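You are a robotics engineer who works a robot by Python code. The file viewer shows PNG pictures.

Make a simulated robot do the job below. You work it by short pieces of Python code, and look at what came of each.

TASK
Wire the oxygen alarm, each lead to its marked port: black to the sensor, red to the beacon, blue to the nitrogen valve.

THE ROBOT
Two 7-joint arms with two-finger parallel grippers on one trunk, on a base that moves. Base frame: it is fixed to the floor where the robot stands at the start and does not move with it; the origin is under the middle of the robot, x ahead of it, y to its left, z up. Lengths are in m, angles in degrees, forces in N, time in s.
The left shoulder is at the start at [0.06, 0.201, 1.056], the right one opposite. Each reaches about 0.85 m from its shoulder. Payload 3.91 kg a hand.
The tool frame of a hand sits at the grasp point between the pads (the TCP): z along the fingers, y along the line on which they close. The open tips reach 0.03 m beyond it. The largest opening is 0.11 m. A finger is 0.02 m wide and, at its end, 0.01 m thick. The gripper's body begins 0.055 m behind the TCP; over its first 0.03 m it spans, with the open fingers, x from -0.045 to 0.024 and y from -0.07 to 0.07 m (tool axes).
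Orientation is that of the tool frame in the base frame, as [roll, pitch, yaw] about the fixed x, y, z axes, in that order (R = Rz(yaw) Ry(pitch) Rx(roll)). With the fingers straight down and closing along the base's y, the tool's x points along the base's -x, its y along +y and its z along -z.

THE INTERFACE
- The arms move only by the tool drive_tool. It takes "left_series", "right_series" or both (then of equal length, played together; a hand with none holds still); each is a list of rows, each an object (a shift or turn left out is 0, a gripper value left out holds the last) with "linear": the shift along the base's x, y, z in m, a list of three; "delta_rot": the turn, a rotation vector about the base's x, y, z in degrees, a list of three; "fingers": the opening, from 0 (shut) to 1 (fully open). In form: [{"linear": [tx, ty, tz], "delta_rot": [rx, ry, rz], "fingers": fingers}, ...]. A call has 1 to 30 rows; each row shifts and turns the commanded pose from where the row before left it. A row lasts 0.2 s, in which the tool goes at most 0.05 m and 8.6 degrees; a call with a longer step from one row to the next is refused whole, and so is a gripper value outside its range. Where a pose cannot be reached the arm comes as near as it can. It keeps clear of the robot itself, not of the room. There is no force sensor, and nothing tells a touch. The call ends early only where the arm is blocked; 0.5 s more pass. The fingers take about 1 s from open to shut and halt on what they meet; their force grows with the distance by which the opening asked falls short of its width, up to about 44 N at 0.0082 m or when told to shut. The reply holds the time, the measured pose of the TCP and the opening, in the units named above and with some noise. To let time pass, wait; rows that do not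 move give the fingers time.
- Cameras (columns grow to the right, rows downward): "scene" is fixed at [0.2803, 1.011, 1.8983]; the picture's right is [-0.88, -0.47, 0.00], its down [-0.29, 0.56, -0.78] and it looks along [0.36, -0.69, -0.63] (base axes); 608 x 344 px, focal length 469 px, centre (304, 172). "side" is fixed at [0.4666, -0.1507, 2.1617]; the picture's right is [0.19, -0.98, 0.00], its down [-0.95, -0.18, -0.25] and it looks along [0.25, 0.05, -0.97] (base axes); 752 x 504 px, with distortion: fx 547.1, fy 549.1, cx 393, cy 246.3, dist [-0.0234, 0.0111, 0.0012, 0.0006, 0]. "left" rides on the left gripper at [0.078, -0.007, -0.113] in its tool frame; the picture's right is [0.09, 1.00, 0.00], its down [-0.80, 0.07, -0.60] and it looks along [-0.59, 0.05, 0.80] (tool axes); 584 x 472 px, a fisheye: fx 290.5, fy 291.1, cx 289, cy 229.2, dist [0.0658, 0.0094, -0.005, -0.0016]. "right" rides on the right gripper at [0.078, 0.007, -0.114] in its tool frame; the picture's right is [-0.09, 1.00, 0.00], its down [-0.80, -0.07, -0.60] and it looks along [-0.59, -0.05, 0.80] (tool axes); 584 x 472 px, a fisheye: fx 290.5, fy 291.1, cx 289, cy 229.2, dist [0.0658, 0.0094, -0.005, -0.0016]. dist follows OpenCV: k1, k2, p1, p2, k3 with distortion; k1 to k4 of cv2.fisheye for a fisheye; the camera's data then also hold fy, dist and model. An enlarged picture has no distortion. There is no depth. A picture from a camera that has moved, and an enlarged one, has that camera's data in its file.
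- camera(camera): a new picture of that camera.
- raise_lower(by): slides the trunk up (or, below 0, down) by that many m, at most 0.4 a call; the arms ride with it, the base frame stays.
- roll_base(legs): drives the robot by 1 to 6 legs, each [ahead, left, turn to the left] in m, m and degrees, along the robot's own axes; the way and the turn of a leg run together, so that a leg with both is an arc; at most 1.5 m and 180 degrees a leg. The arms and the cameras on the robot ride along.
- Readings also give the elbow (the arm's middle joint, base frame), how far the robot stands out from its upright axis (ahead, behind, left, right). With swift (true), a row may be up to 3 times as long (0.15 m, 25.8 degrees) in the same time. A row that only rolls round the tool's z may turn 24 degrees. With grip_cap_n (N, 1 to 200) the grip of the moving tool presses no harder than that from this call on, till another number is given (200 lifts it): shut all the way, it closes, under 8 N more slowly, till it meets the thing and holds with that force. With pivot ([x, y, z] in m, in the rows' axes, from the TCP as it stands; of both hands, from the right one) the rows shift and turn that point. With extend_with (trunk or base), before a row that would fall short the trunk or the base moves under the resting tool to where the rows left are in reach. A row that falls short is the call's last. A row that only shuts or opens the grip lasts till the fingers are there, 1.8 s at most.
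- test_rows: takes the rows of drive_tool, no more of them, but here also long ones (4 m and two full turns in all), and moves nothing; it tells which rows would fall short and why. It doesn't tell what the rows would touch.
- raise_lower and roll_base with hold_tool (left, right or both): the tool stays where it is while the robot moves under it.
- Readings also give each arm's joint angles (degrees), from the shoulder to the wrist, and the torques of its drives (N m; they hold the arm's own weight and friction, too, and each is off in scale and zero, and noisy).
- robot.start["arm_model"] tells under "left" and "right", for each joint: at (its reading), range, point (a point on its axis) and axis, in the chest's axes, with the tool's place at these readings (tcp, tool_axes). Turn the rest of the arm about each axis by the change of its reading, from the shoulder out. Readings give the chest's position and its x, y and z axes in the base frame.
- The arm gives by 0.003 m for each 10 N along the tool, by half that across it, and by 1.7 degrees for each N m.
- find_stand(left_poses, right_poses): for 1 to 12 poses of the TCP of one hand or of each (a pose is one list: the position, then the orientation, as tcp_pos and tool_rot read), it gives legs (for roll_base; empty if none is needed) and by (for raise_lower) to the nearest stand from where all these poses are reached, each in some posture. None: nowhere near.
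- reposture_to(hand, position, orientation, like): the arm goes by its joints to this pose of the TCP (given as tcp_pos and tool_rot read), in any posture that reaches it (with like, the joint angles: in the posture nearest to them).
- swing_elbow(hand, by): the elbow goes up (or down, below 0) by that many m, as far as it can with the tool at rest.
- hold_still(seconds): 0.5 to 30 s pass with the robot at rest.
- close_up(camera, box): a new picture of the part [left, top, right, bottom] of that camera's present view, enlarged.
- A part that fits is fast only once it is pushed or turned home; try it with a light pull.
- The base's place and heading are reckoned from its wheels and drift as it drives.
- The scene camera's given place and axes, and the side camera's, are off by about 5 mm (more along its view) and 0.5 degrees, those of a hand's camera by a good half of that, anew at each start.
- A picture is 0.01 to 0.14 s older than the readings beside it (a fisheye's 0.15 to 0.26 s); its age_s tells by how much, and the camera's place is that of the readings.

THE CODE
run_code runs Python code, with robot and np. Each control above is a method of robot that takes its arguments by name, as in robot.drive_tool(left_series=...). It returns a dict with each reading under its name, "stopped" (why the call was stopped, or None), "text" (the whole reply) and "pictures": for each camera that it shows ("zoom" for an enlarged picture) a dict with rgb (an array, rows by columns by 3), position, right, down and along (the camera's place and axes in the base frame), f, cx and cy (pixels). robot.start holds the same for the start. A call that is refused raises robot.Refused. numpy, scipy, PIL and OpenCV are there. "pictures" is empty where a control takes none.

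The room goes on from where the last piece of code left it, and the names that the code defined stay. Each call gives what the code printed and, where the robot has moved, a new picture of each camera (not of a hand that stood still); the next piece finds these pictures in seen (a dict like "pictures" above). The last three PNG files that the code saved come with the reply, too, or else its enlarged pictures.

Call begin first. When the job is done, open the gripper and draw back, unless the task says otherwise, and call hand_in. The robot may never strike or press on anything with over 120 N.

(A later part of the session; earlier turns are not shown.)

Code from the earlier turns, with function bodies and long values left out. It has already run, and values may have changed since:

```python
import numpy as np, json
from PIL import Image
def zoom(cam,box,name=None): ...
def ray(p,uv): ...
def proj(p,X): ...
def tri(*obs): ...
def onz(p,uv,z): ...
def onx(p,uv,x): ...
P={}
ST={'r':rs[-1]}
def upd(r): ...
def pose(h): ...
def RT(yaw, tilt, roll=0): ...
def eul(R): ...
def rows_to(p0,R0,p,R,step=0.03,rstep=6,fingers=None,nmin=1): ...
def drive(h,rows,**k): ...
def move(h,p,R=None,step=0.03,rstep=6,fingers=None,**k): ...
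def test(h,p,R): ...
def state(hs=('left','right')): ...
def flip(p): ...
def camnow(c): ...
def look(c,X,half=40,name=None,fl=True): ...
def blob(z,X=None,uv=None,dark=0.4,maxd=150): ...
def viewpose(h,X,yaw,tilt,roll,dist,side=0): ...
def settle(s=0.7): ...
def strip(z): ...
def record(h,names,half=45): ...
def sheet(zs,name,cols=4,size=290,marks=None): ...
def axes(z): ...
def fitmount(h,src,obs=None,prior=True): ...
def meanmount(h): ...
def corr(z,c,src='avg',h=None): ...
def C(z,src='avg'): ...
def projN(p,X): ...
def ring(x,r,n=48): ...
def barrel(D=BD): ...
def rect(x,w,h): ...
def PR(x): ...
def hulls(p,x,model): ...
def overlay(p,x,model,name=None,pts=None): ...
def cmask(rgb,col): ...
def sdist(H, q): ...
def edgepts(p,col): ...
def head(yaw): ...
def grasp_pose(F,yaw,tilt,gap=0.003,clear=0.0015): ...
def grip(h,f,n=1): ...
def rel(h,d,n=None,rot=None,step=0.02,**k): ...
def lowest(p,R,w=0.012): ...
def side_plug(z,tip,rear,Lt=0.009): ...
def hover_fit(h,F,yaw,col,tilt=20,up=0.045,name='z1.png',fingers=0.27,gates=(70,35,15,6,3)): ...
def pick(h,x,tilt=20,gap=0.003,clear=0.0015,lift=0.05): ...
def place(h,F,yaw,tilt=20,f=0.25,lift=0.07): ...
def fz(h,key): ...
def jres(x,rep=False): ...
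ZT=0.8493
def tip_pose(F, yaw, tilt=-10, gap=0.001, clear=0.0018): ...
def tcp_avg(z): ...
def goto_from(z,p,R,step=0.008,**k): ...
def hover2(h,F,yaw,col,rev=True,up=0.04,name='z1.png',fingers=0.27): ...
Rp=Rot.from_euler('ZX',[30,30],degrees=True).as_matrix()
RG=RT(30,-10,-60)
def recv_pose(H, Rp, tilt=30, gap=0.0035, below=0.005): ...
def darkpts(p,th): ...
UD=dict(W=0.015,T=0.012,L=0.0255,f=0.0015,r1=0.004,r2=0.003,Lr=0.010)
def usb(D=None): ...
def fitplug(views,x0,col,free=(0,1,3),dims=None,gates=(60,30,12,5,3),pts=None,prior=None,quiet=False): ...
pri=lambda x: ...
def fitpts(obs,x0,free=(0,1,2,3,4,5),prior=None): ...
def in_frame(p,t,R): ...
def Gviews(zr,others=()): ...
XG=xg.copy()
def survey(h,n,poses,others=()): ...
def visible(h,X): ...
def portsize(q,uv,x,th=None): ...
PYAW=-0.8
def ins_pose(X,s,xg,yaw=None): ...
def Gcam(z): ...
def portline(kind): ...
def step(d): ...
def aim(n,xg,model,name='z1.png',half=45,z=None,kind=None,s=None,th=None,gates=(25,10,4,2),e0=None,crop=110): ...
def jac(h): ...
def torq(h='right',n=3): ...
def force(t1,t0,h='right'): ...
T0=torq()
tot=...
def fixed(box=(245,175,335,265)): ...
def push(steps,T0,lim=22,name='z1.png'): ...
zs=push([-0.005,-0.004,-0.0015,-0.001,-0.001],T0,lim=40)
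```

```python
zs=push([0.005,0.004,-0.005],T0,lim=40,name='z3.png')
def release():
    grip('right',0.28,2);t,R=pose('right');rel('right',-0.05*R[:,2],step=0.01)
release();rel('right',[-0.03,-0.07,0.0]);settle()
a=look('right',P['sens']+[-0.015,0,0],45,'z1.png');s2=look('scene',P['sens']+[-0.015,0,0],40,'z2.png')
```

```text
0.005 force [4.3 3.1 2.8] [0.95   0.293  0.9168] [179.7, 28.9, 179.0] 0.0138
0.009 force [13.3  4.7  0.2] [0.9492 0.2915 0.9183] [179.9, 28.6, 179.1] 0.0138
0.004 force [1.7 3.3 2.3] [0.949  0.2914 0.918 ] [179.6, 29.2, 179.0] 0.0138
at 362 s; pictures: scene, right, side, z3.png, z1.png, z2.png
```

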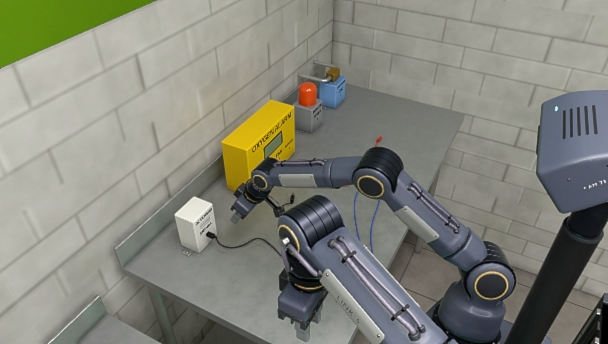

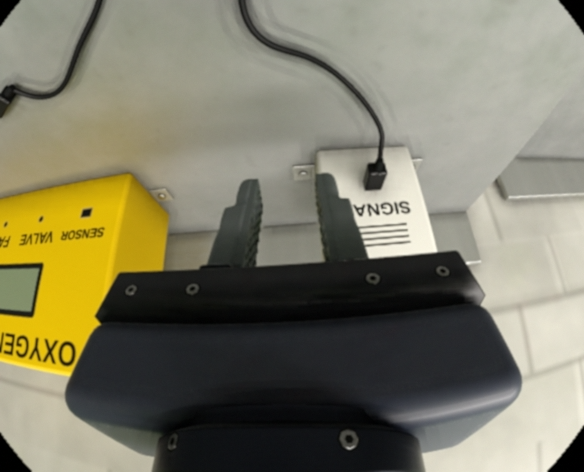

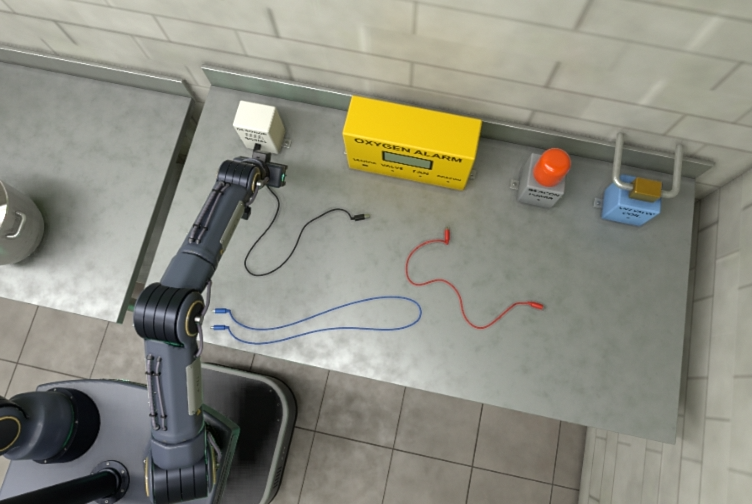

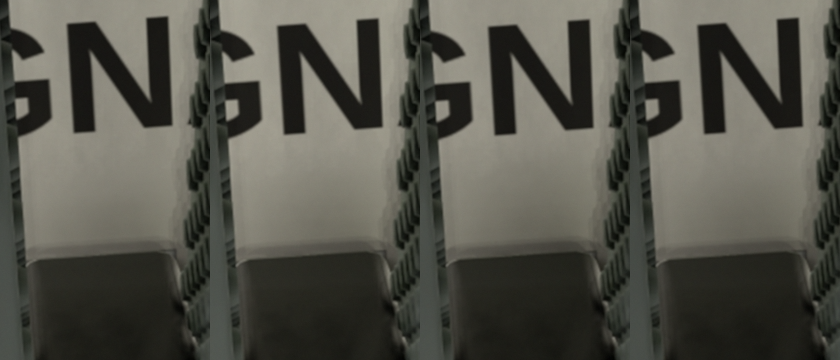

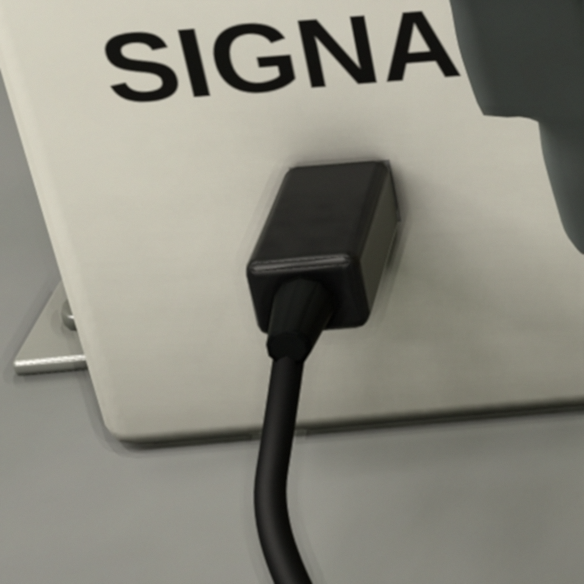

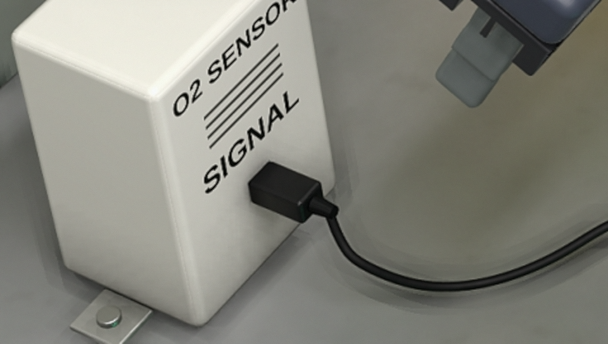

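```python
move('right',[0.80,0.21,1.03],RT(0,28));move('right',[0.60,0.19,1.15],RT(0,20))
s1=look('side',[0.84,0.0,0.85],40,'z1.png')
r=upd(robot.roll_base(legs=[[0.0,-0.54,0.4]]));settle();state()
```

```text
move err [ 0.0025 -0.0001  0.0002] 0.48
  move err [0.001  0.0028 0.    ] 0.39
left [0.469, 0.0982, 1.25] [179.6, -0.2, 179.6] w 0.0277 q [-6.7, -7.1, 18.6, 89.2, -16.8, 105.8, 21.4] el [0.1912, 0.2082, 1.3711]
right [0.5961, -0.3318, 1.1512] [-179.7, 20.1, -179.1] w 0.0307 q [-58.1, 0.0, -42.3, 101.8, -26.5, 65.3, 19.9] el [0.2303, -0.4302, 1.3767]
base [0.1653, -0.1164, -0.2] chest [0.1714, -0.1149, 1.0569] out [0.448, 0.287, 0.395, 0.387] t 369.3
at 369 s; pictures: scene, right, left, side, z1.png
```

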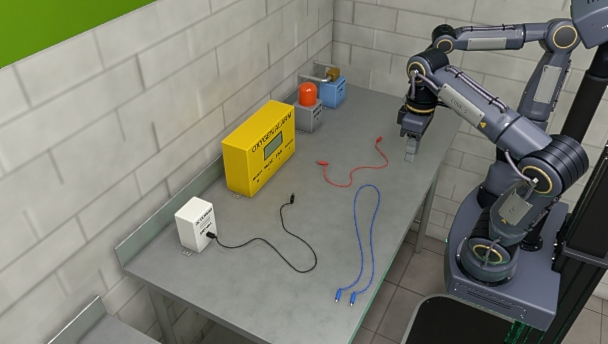

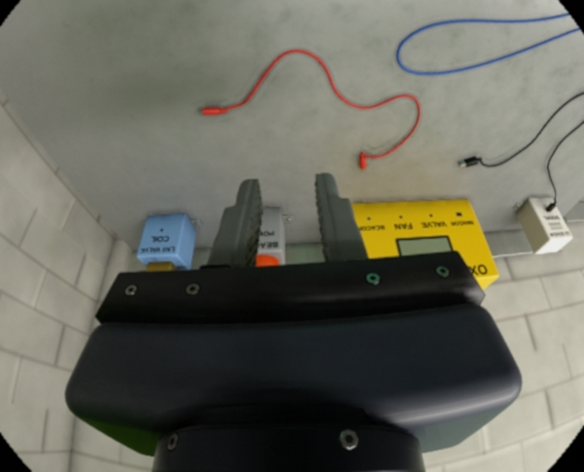

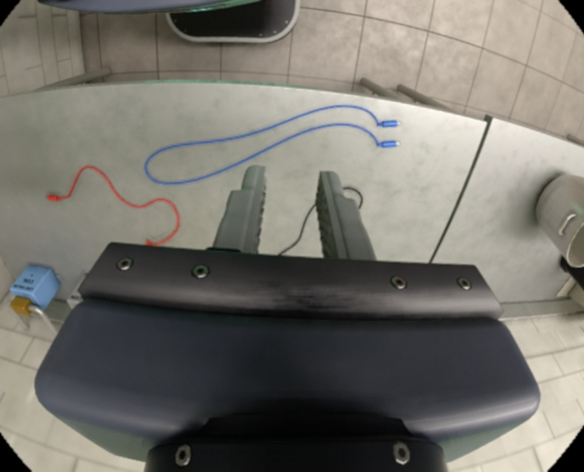

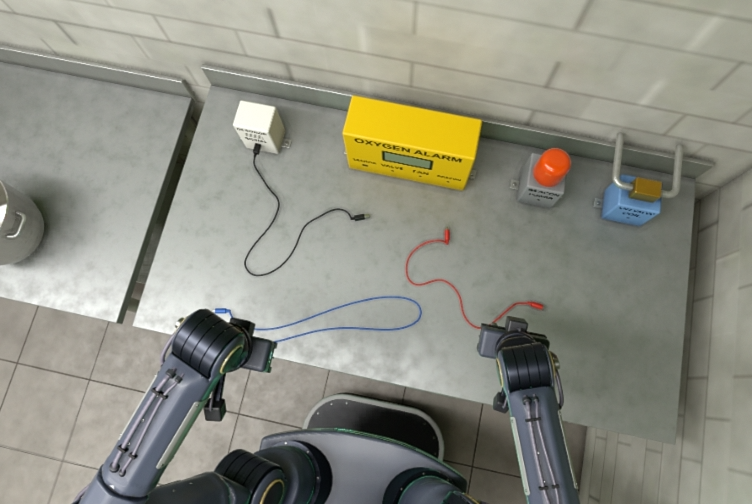

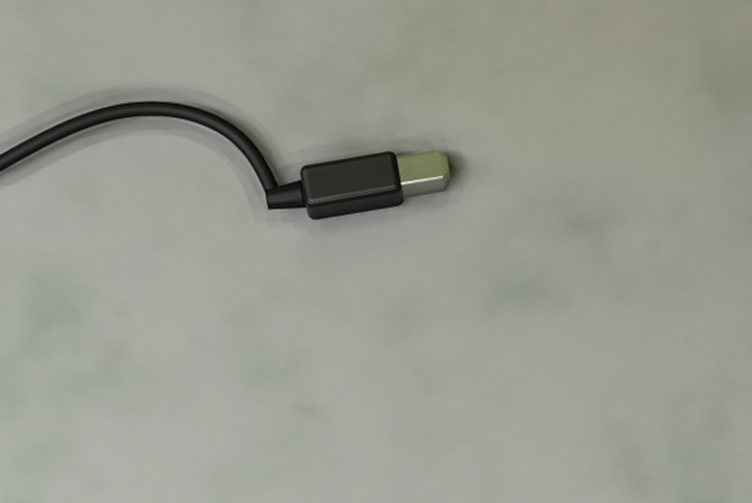

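```python
r=upd(robot.roll_base(legs=[[0.018,0,0]]));settle()
F1,yaw1=side_plug(s1,(450,171),(268,199),Lt=0.0135);F1[2]=ZT+0.0075;F1[0]-=0.003;print(F1,yaw1)
p,R=tip_pose(F1,yaw1);print(p,test('left',p+[0,0,0.03],R))
move('left',[0.70,0.05,1.05],RT(yaw1/2,0))
move('left',p+[0,0,0.08],R);move('left',p+[0,0,0.03],R,step=0.015,fingers=0.24);settle()
g1=look('left',F1-0.005*head(yaw1),55);G=C(g1)
overlay(G,np.r_[F1,yaw1,0,90],usb(),'z1.png');state(['left'])
```

```text
[ 0.8555 -0.0061  0.8568] -69.83597109545732
[ 0.8609 -0.0208  0.8823] every row is in reach
  move err [ 0.001  -0.002  -0.0013] 0.61
  move err [-0.0021  0.0008  0.0022] 0.46
left [0.8631, -0.0215, 0.9106] [-179.9, -9.9, 109.8] w 0.0269 q [-11.8, 81.2, 13.0, 17.8, -40.2, 93.4, -52.5] el [0.5759, 0.0429, 1.1306]
base [0.1873, -0.1095, -0.0] chest [0.1907, -0.1149, 1.0572] out [0.741, 0.287, 0.287, 0.39] t 378.3
at 378 s; pictures: scene, right, left, side, z1.png
```

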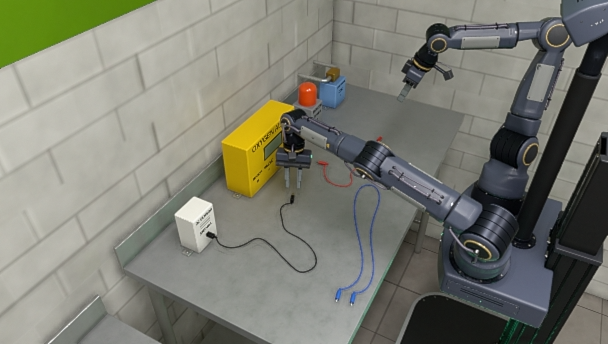

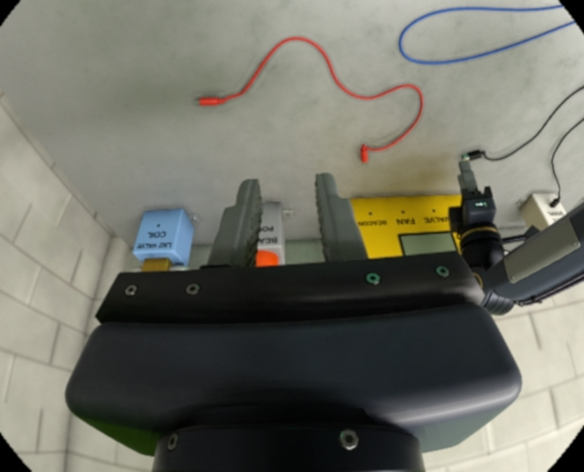

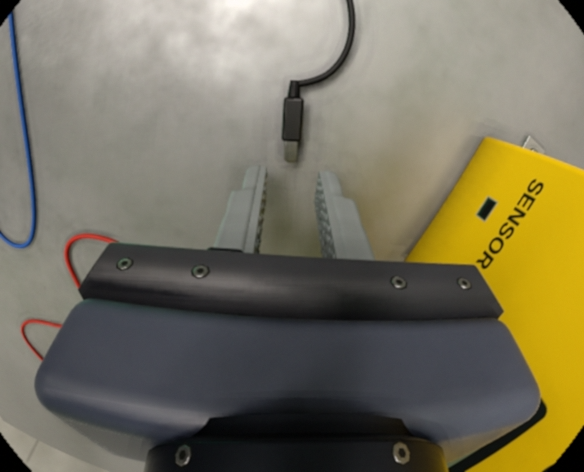

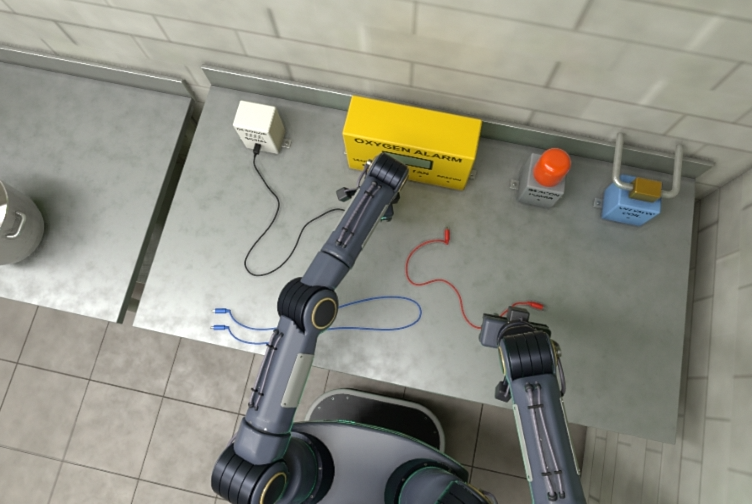

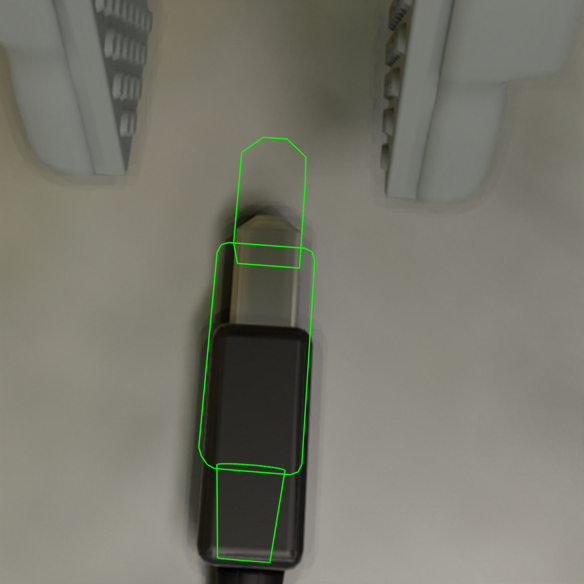

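```python
UD.update(W=0.0148,T=0.0118,L=0.0252)
q=np.array([(235,324),(295,327),(212,340),(205,450),(198,545),(309,345),(306,450),(303,550),(208,563),(294,567)],float)
x,m,d,sel=fitplug([G],np.r_[F1-0.009*head(yaw1),yaw1,0,90],'black',pts=[q],gates=(80,30));overlay(G,x,m,'z2.png',sel[0])
F1,yaw1=x[:3],x[3]
p,R=tip_pose(F1,yaw1)
goto_from(g1,p,R);settle(0.5)
g2=look('left',F1,55);Image.fromarray(g2['rgb']).save('z1.png')
```

```text
fit [  0.852    0.0029   0.8568 -68.0457   0.      90.    ] n 10 rms px 1.37 {}
at 380 s; pictures: scene, left, side, z2.png, z1.png
```

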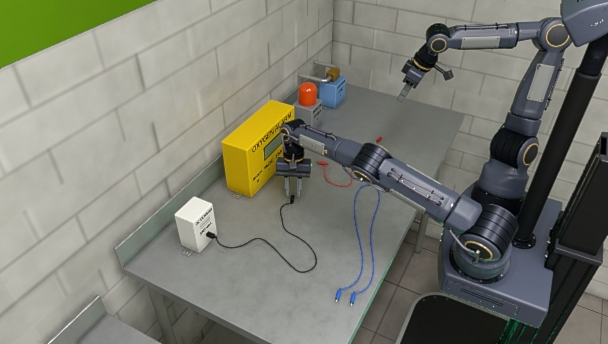

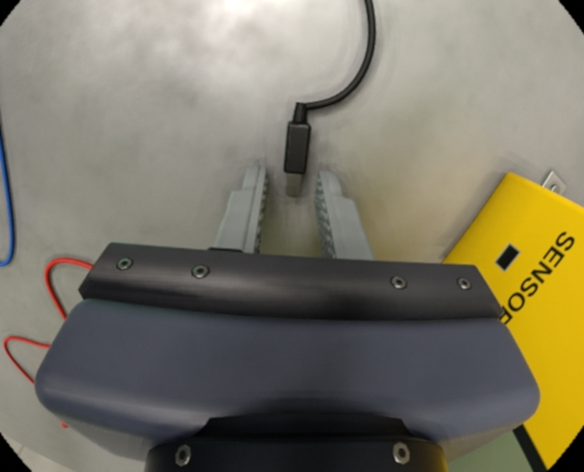

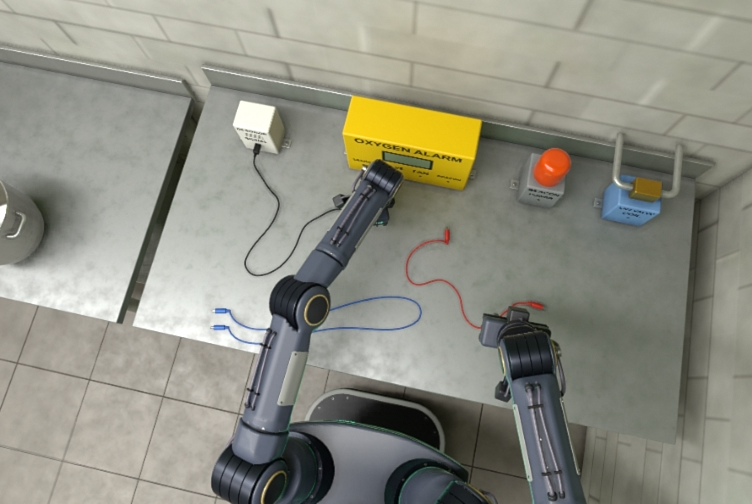

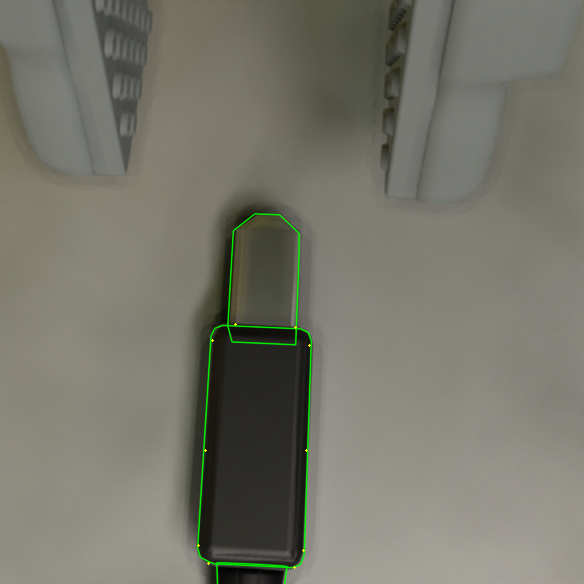

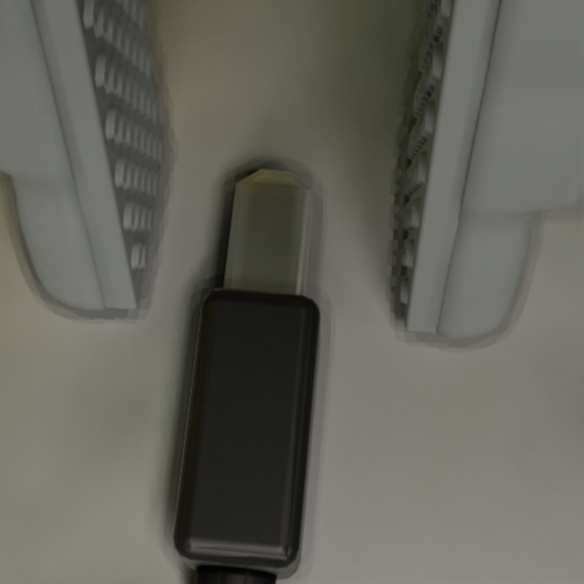

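```python
rel('left',0.0012*head(yaw1));grip('left',0);print(ST['r']['left_grip_width'])
rel('left',[-0.01,0,0.05],step=0.01)
move('left',[0.76,0.0,1.02],RT(-20,-5,-20),step=0.02,rstep=4)
Hh=np.array([0.70,0.12-0.21,1.08]);pG=Hh-RG@np.array([0.0119,0.0002,0.0256])
print(test('left',pG+[0,0.05,0],RG))
move('left',pG+[0,0.05,0],RG,step=0.015,rstep=4);settle();state()
t,R=pose('left');g4=look('left',t+R@[0.015,0,0.027],60,'z1.png')
```

```text
0.0066
  move err [-0.0008 -0.0008  0.0019] 0.38
every row is in reach
  move err [-0.0015  0.0014 -0.0021] 0.3
left [0.7058, -0.0144, 1.0937] [-119.7, -4.9, -158.5] w 0.0066 q [31.7, 27.1, 39.3, 98.1, 29.4, 43.7, 3.9] el [0.3785, 0.2695, 1.3118]
right [0.6142, -0.3328, 1.1504] [-179.6, 20.2, -179.2] w 0.0307 q [-58.2, -0.1, -42.2, 101.7, -26.6, 65.4, 20.0] el [0.2486, -0.4309, 1.3754]
base [0.1873, -0.1095, -0.0] chest [0.1886, -0.113, 1.0567] out [0.547, 0.287, 0.458, 0.388] t 391.0
at 391 s; pictures: scene, left, side, z1.png
```

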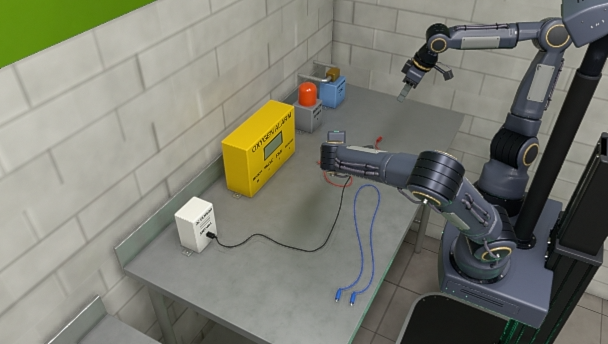

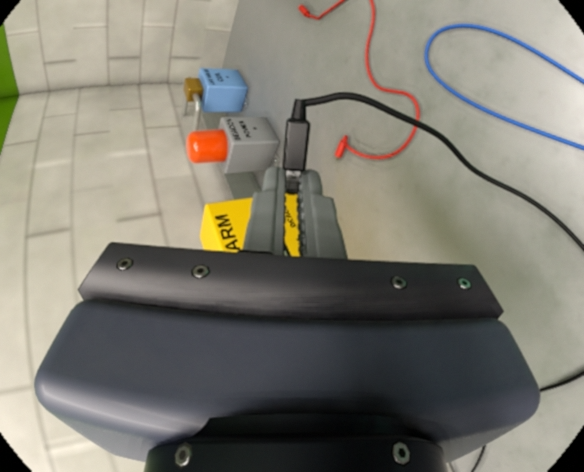

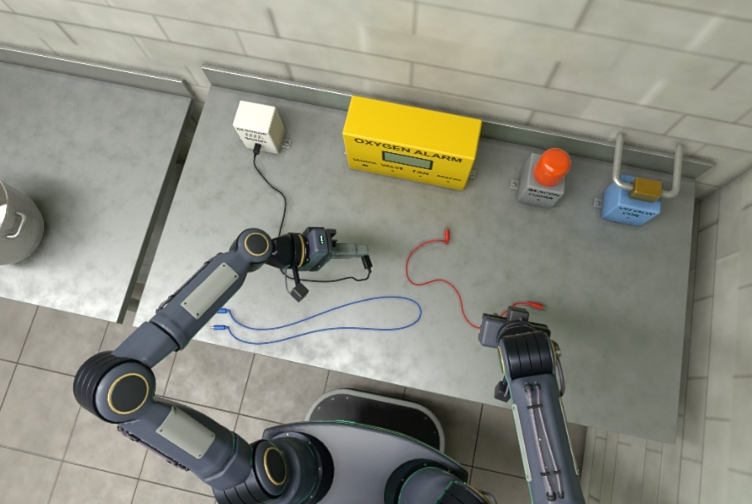

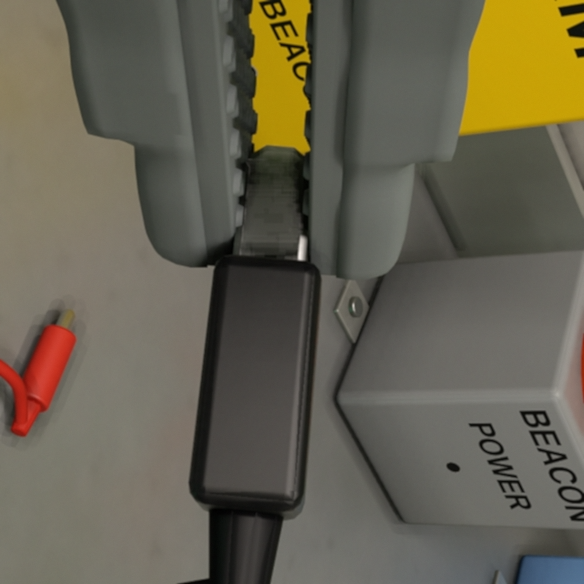

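```python
r=upd(robot.roll_base(legs=[[0.0,0.215,0]]));settle()
H=np.array([0.70,0.125,1.08]);FL=np.array([0.0112,0.0002,0.0256]);pG=H-RG@FL
move('left',pG,RG,step=0.015);settle()
pR,RR=recv_pose(H,Rp,below=0.010);pre=pR-0.055*RR[:,2]
print(test('right',pre,RR))
move('right',pre-0.04*RR[:,2],RR,fingers=0.3);move('right',pre,RR,step=0.012);settle();state()
hr=look('right',H-0.008*Rp[:,0],60);hl=look('left',H-0.008*Rp[:,0],60)
tl,Rl_=tcp_avg(hl);H0=tl+Rl_@FL;HR,HL=C(hr),C(hl);xH=np.r_[H0,30,0,30];print(H0)
Image.fromarray(np.hstack([overlay(HR,xH,usb()),overlay(HL,xH,usb())])).save('z1.png')
```

```text
every row is in reach
  move err [-0.0016  0.0023 -0.0019] 0.24
  move err [ 0.0001 -0.002   0.002 ] 0.41
left [0.7038, 0.1514, 1.0919] [-119.7, -5.3, -158.8] w 0.0066 q [24.2, 29.2, 38.8, 99.4, 28.7, 37.1, 8.0] el [0.3987, 0.4679, 1.3106]
right [0.6696, 0.07, 1.1374] [146.4, 25.2, -166.1] w 0.0329 q [-43.4, 20.2, -33.5, 93.8, 32.7, 55.9, -26.4] el [0.3316, -0.1305, 1.3824]
base [0.1887, 0.1058, -0.0] chest [0.1899, 0.1047, 1.0574] out [0.546, 0.287, 0.445, 0.299] t 399.1
[0.7003 0.1263 1.0805]
at 399 s; pictures: scene, right, left, side, z1.png
```

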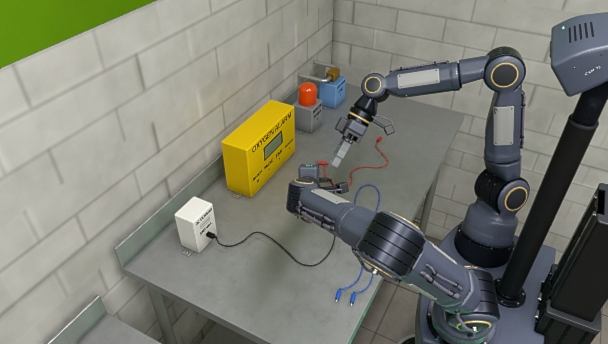

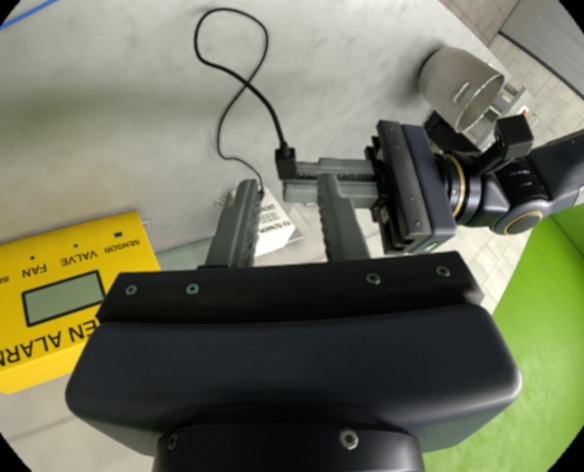

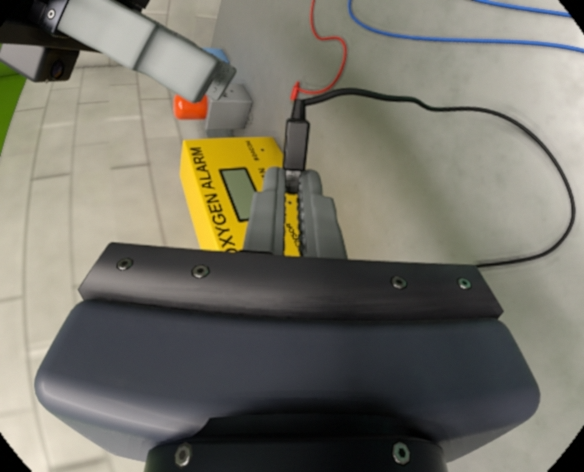

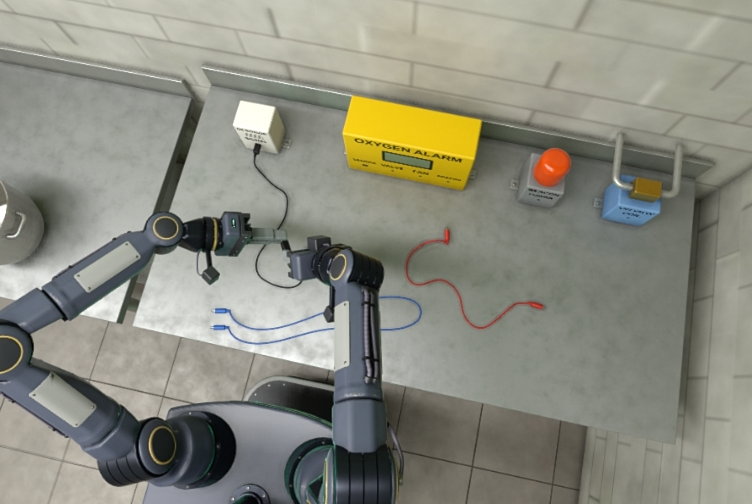

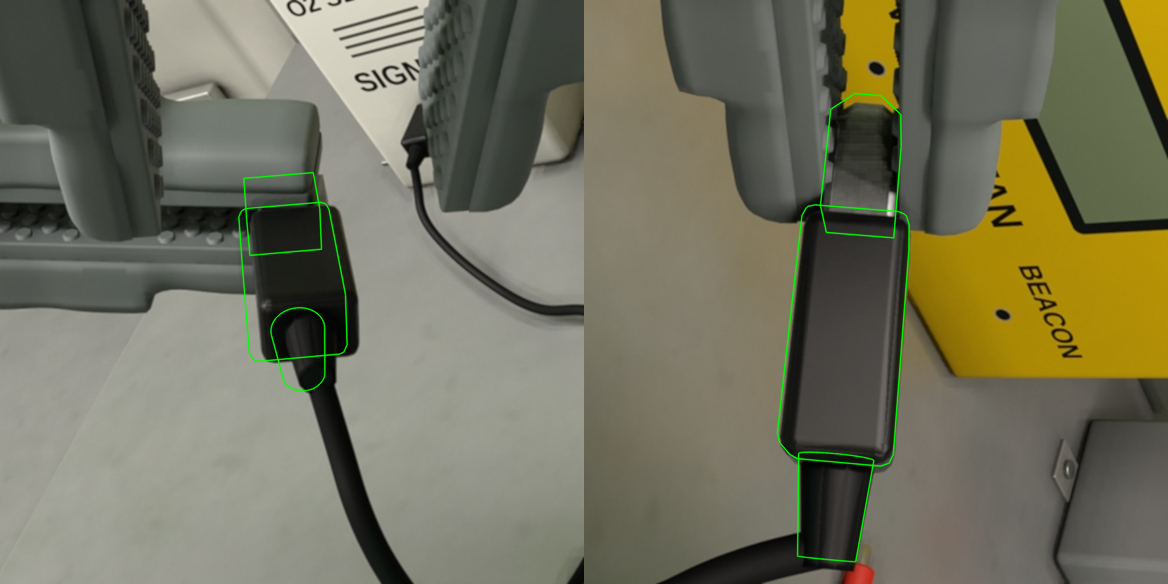

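```python
xH[:3]=H0-0.0016*Rp[:,1]-0.0005*Rp[:,0]
pR,RR=recv_pose(xH[:3],Rp,gap=0.0035,below=0.010)
goto_from(hr,pR,RR,step=0.008);settle()
hr2=look('right',xH[:3]-0.008*Rp[:,0],60);hl2=look('left',xH[:3]-0.008*Rp[:,0],75)
Image.fromarray(np.hstack([hr2['rgb'],hl2['rgb']])).save('z1.png')
```

```text
at 402 s; pictures: scene, right, side, z1.png
```

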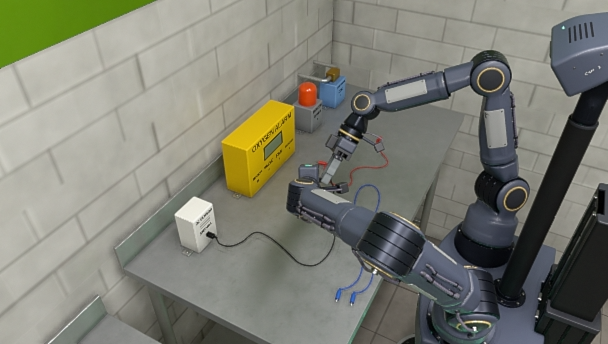

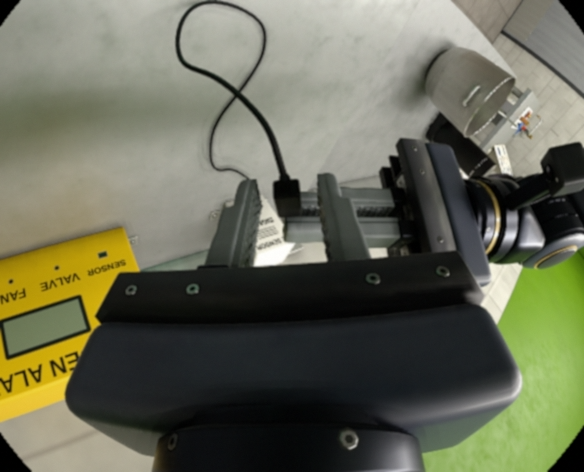

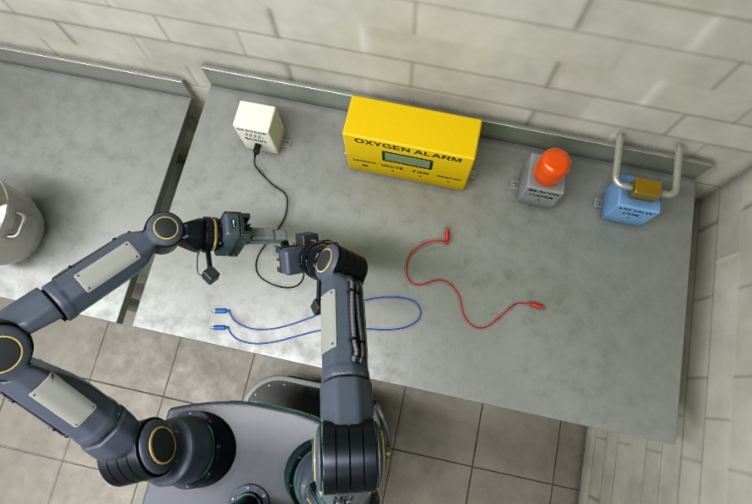

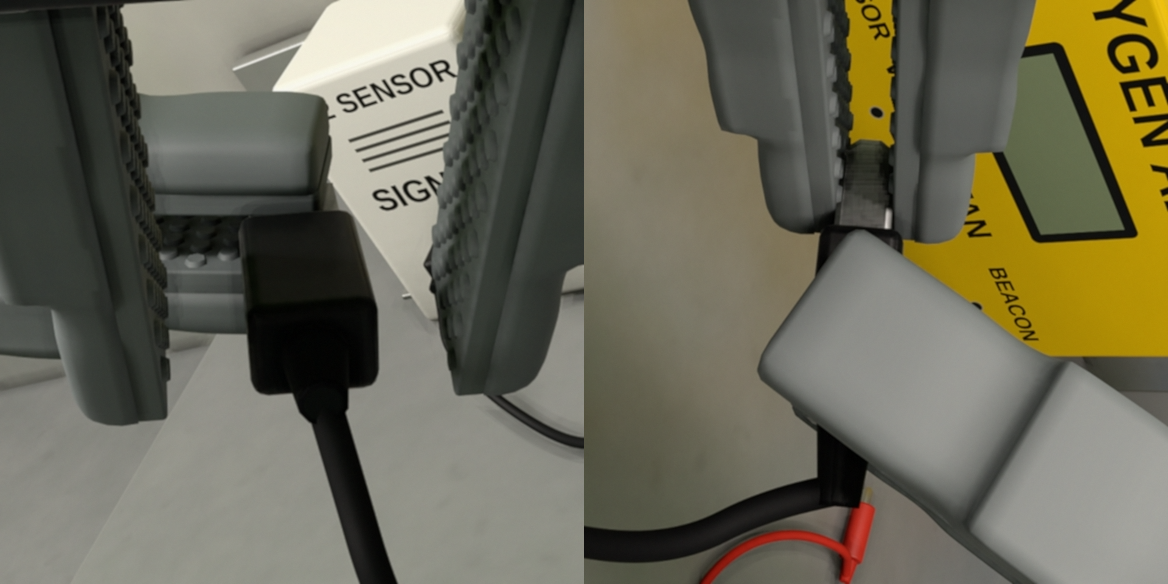

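```python
rel('right',-0.0004*RR[:,1])
grip('right',0);print('right w',ST['r']['right_grip_width'])
grip('left',0.25,2)
rel('left',0.012*Rp[:,0],n=2)
rel('left',0.01*Rp[:,0]+0.05*Rp[:,1],n=4);settle()
hr3=look('right',xH[:3]-0.004*Rp[:,0],45);hl3=look('left',xH[:3]-0.004*Rp[:,0],50)
GR,GL=Gviews(hr3,[hl3])
Image.fromarray(np.hstack([overlay(GR,XG,usb()),overlay(GL,XG,usb())])).save('z1.png')
Image.fromarray(np.hstack([hr3['rgb'],hl3['rgb']])).save('z2.png')
```

```text
right w 0.0136
at 407 s; pictures: scene, right, left, side, z1.png, z2.png
```

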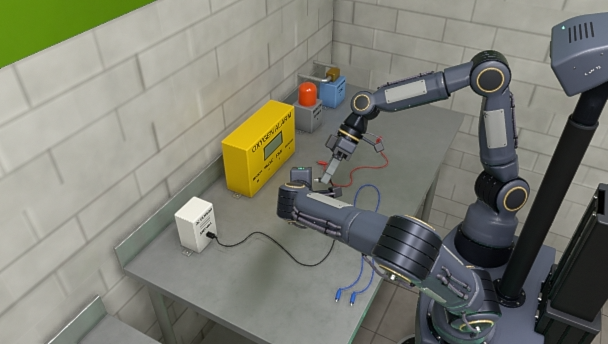

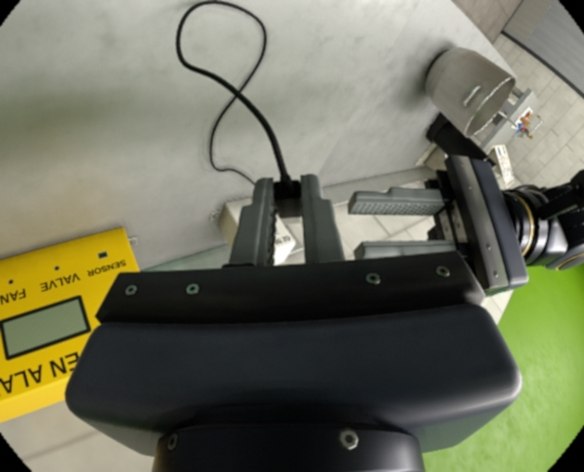

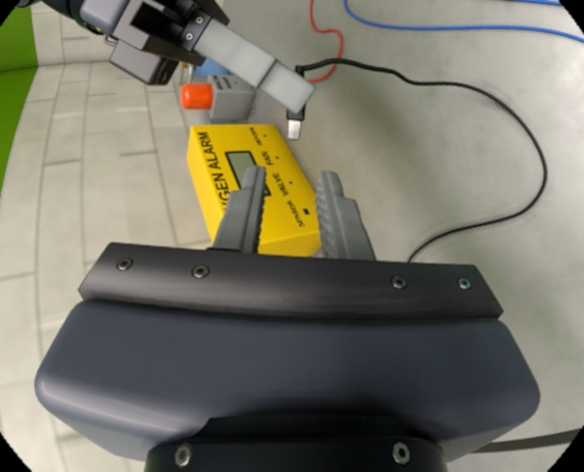

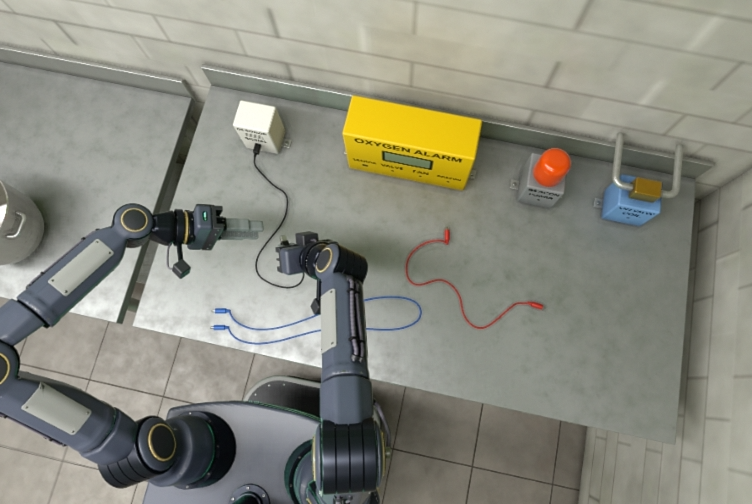

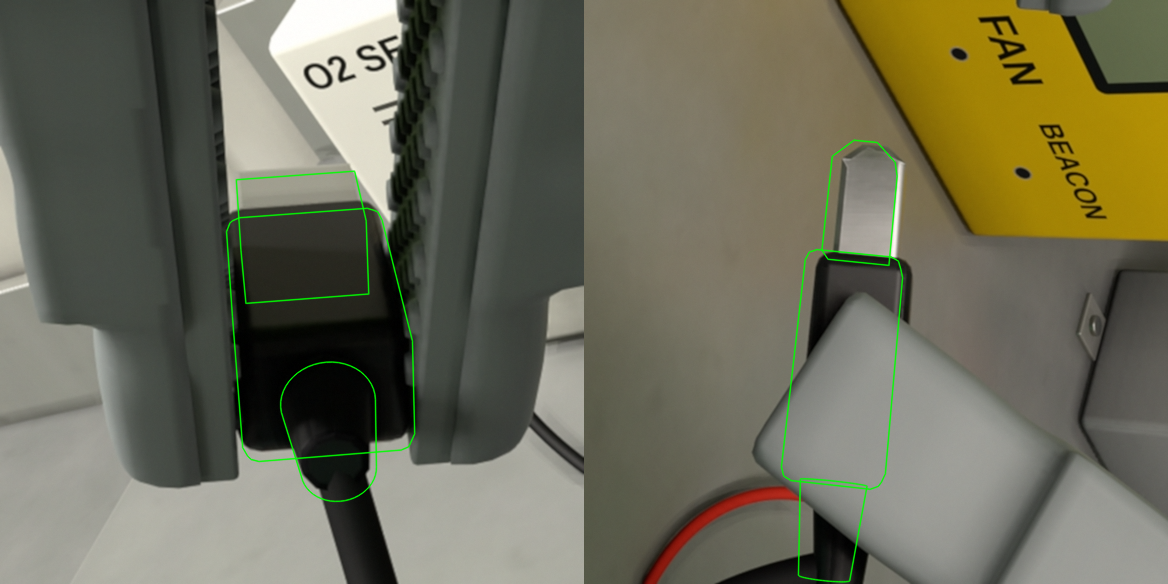

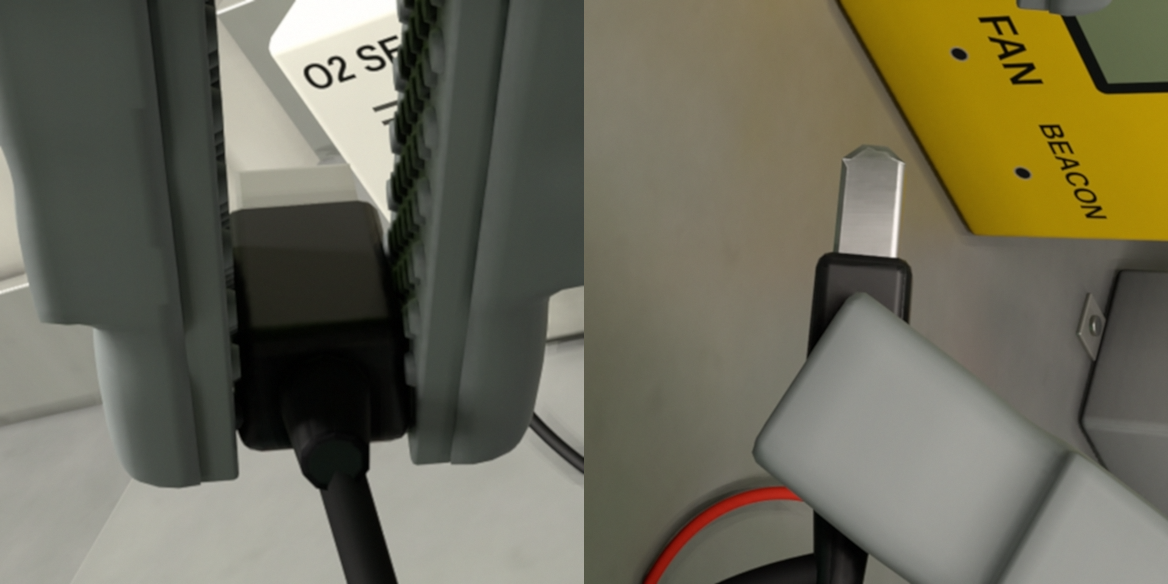

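```python
obs=[(GL,(0.0112,0.006,0.004),(320,162)),(GL,(0.0112,0.006,-0.004),(259,158)),(GL,(0,0.006,0.004),(313,258)),(GL,(0,0.006,-0.004),(252,254)),
(GR,(0.0112,0.006,0.004),(240,171)),(GR,(0.0112,-0.006,0.004),(356,165)),(GR,(-0.035,0,0),(333,460))]
XG=fitpts(obs,XG,free=(0,1,2,4));print(XG)
move('left',[0.64,0.32,1.20],RT(10,5,-20))
move('left',[0.49,0.40,1.25],RT(0,0))
move('right',[0.76,0.05,1.0],RT(0,30),step=0.02)
o,ob=survey('right','aS',[([0.84,0.10,0.94],RT(0,32)),([0.87,0.095,0.928],RT(0,32)),([0.86,-0.06,0.935],RT(0,32))],['aV','aF','aB'])
for q,uv in ob['aS']: print(onz(q,uv,0.895))
```

```text
(0.0112, 0.006, 0.004) [-0.0367  2.6792]
    (0.0112, 0.006, -0.004) [-1.9653  0.6027]
    (0, 0.006, 0.004) [-1.5532  1.1133]
    (0, 0.006, -0.004) [-5.165  -1.3781]
    (0.0112, 0.006, 0.004) [-4.8304 -1.5295]
    (0.0112, -0.006, 0.004) [-2.0755 -4.0837]
    (-0.035, 0, 0) [ 4.9792 -1.5041]
[ 0.0281 -0.0002 -0.0202  0.     -0.619   0.    ]
  move err [ 0.0001 -0.0019 -0.0018] 0.1
aS [0.9708 0.0218 0.8952] [0.0008, 0.0007, 0.0001] was [0.9751 0.0171 0.8944]
aV [ 0.9956 -0.0642  0.8852] [0.0004, 0.0004] was [ 0.9724 -0.0534  0.895 ]
aF [ 0.9686 -0.1176  0.8955] [0.0008, 0.0007, 0.0001] was [ 0.9716 -0.1232  0.8949]
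aB [ 0.9674 -0.1873  0.8956] [0.0008, 0.0006, 0.0001] was [ 0.9713 -0.1934  0.8946]
[0.9706 0.0211 0.895 ]
[0.9722 0.0221 0.895 ]
[0.9716 0.0221 0.895 ]
at 421 s; pictures: scene, right, left, side, z1.png
```

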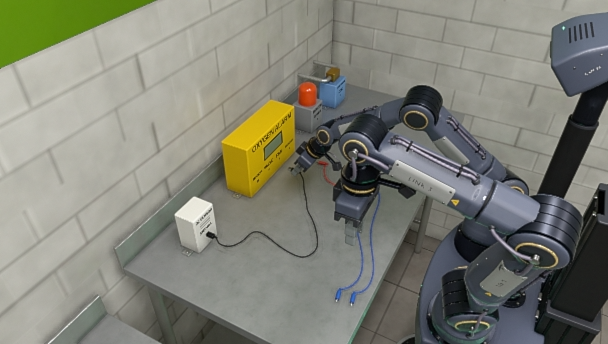

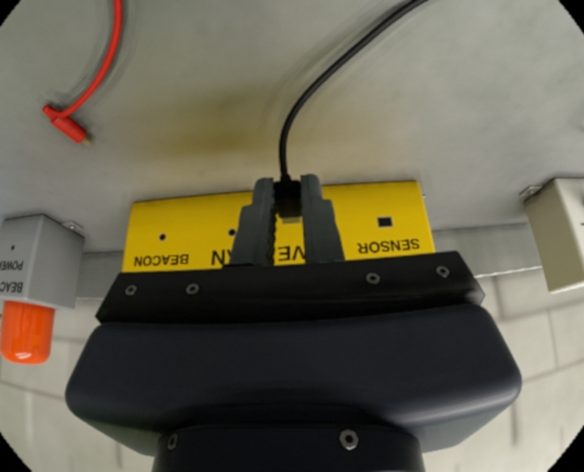

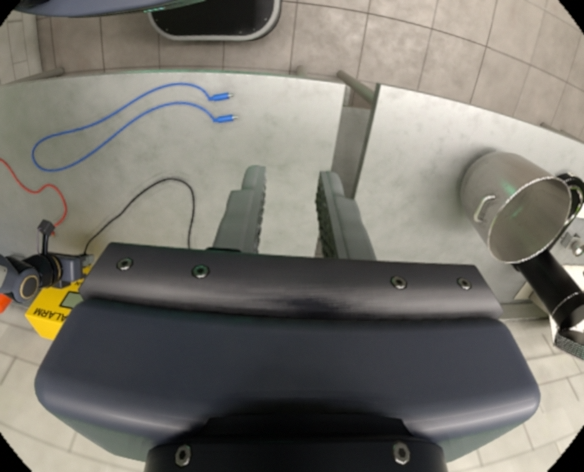

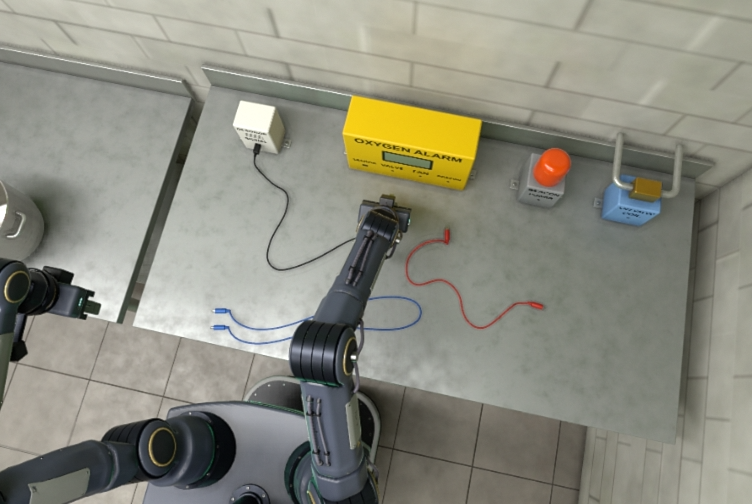

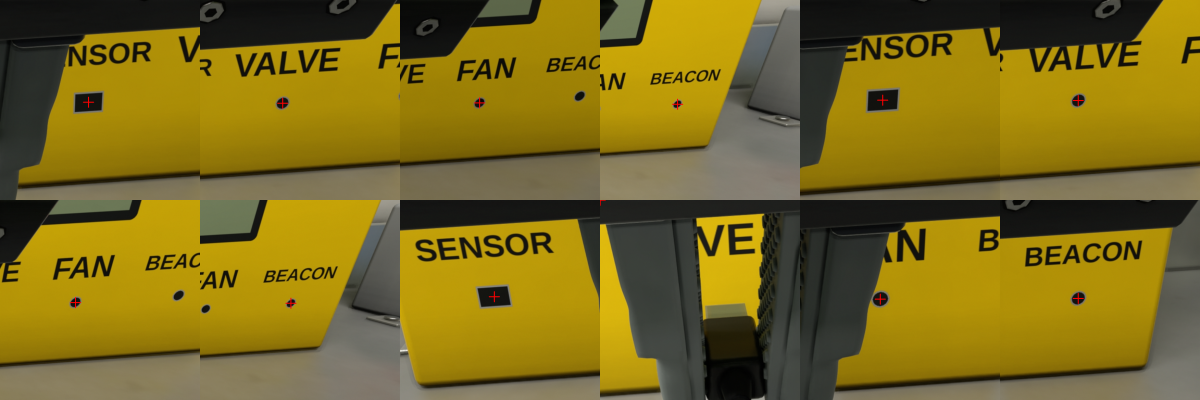

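```python
XG[1]=-0.0005;PYAW=-0.9
P['aS']=np.array([0.9713,0.0218,0.895]);P['aF']=o['aF'];P['aB']=o['aB'];P['aV']=(2*P['aS']+P['aB'])/3
p,R=ins_pose(P['aS'],0.06,XG)
move('right',p+[-0.02,0,0.008],R,step=0.02);move('right',p,R,step=0.01);settle()
e,z=aim('aS',XG,usb(),'z1.png')
step([e[0]-0.03,e[1],e[2]]);settle()
e,z=aim('aS',XG,usb(),'z2.png')
step([e[0]-0.02,e[1],e[2]]);settle()
e,z=aim('aS',XG,usb(),'z3.png');state(['right'])
```

```text
move err [0.0003 0.0007 0.0024] 0.23
by readings [61.2634  0.8283 -1.1558]  plug angles [-0.9785 -0.1866 -0.1735]
by picture: y,z mm [ 0.5222 -1.5066] n 199 rms 0.36
by readings [30.7129  0.888   0.9307]  plug angles [-1.0677 -0.0781 -0.189 ]
by picture: y,z mm [0.5593 0.6468] n 227 rms 0.35
by readings [19.2418  0.3119  0.6135]  plug angles [-1.0985 -0.1386 -0.1838]
by picture: y,z mm [ 0.2306 -0.7772] n 109 rms 0.18
right [0.924, 0.0221, 0.9146] [-179.8, 29.4, 179.0] w 0.0136 q [-30.1, 73.6, -47.0, 50.7, 25.3, 40.2, 2.3] el [0.5299, 0.02, 1.2059]
base [0.1887, 0.1058, -0.0] chest [0.1911, 0.1047, 1.0562] out [0.76, 0.287, 0.353, 0.296] t 428.1
at 428 s; pictures: scene, right, side, z1.png, z2.png, z3.png
```

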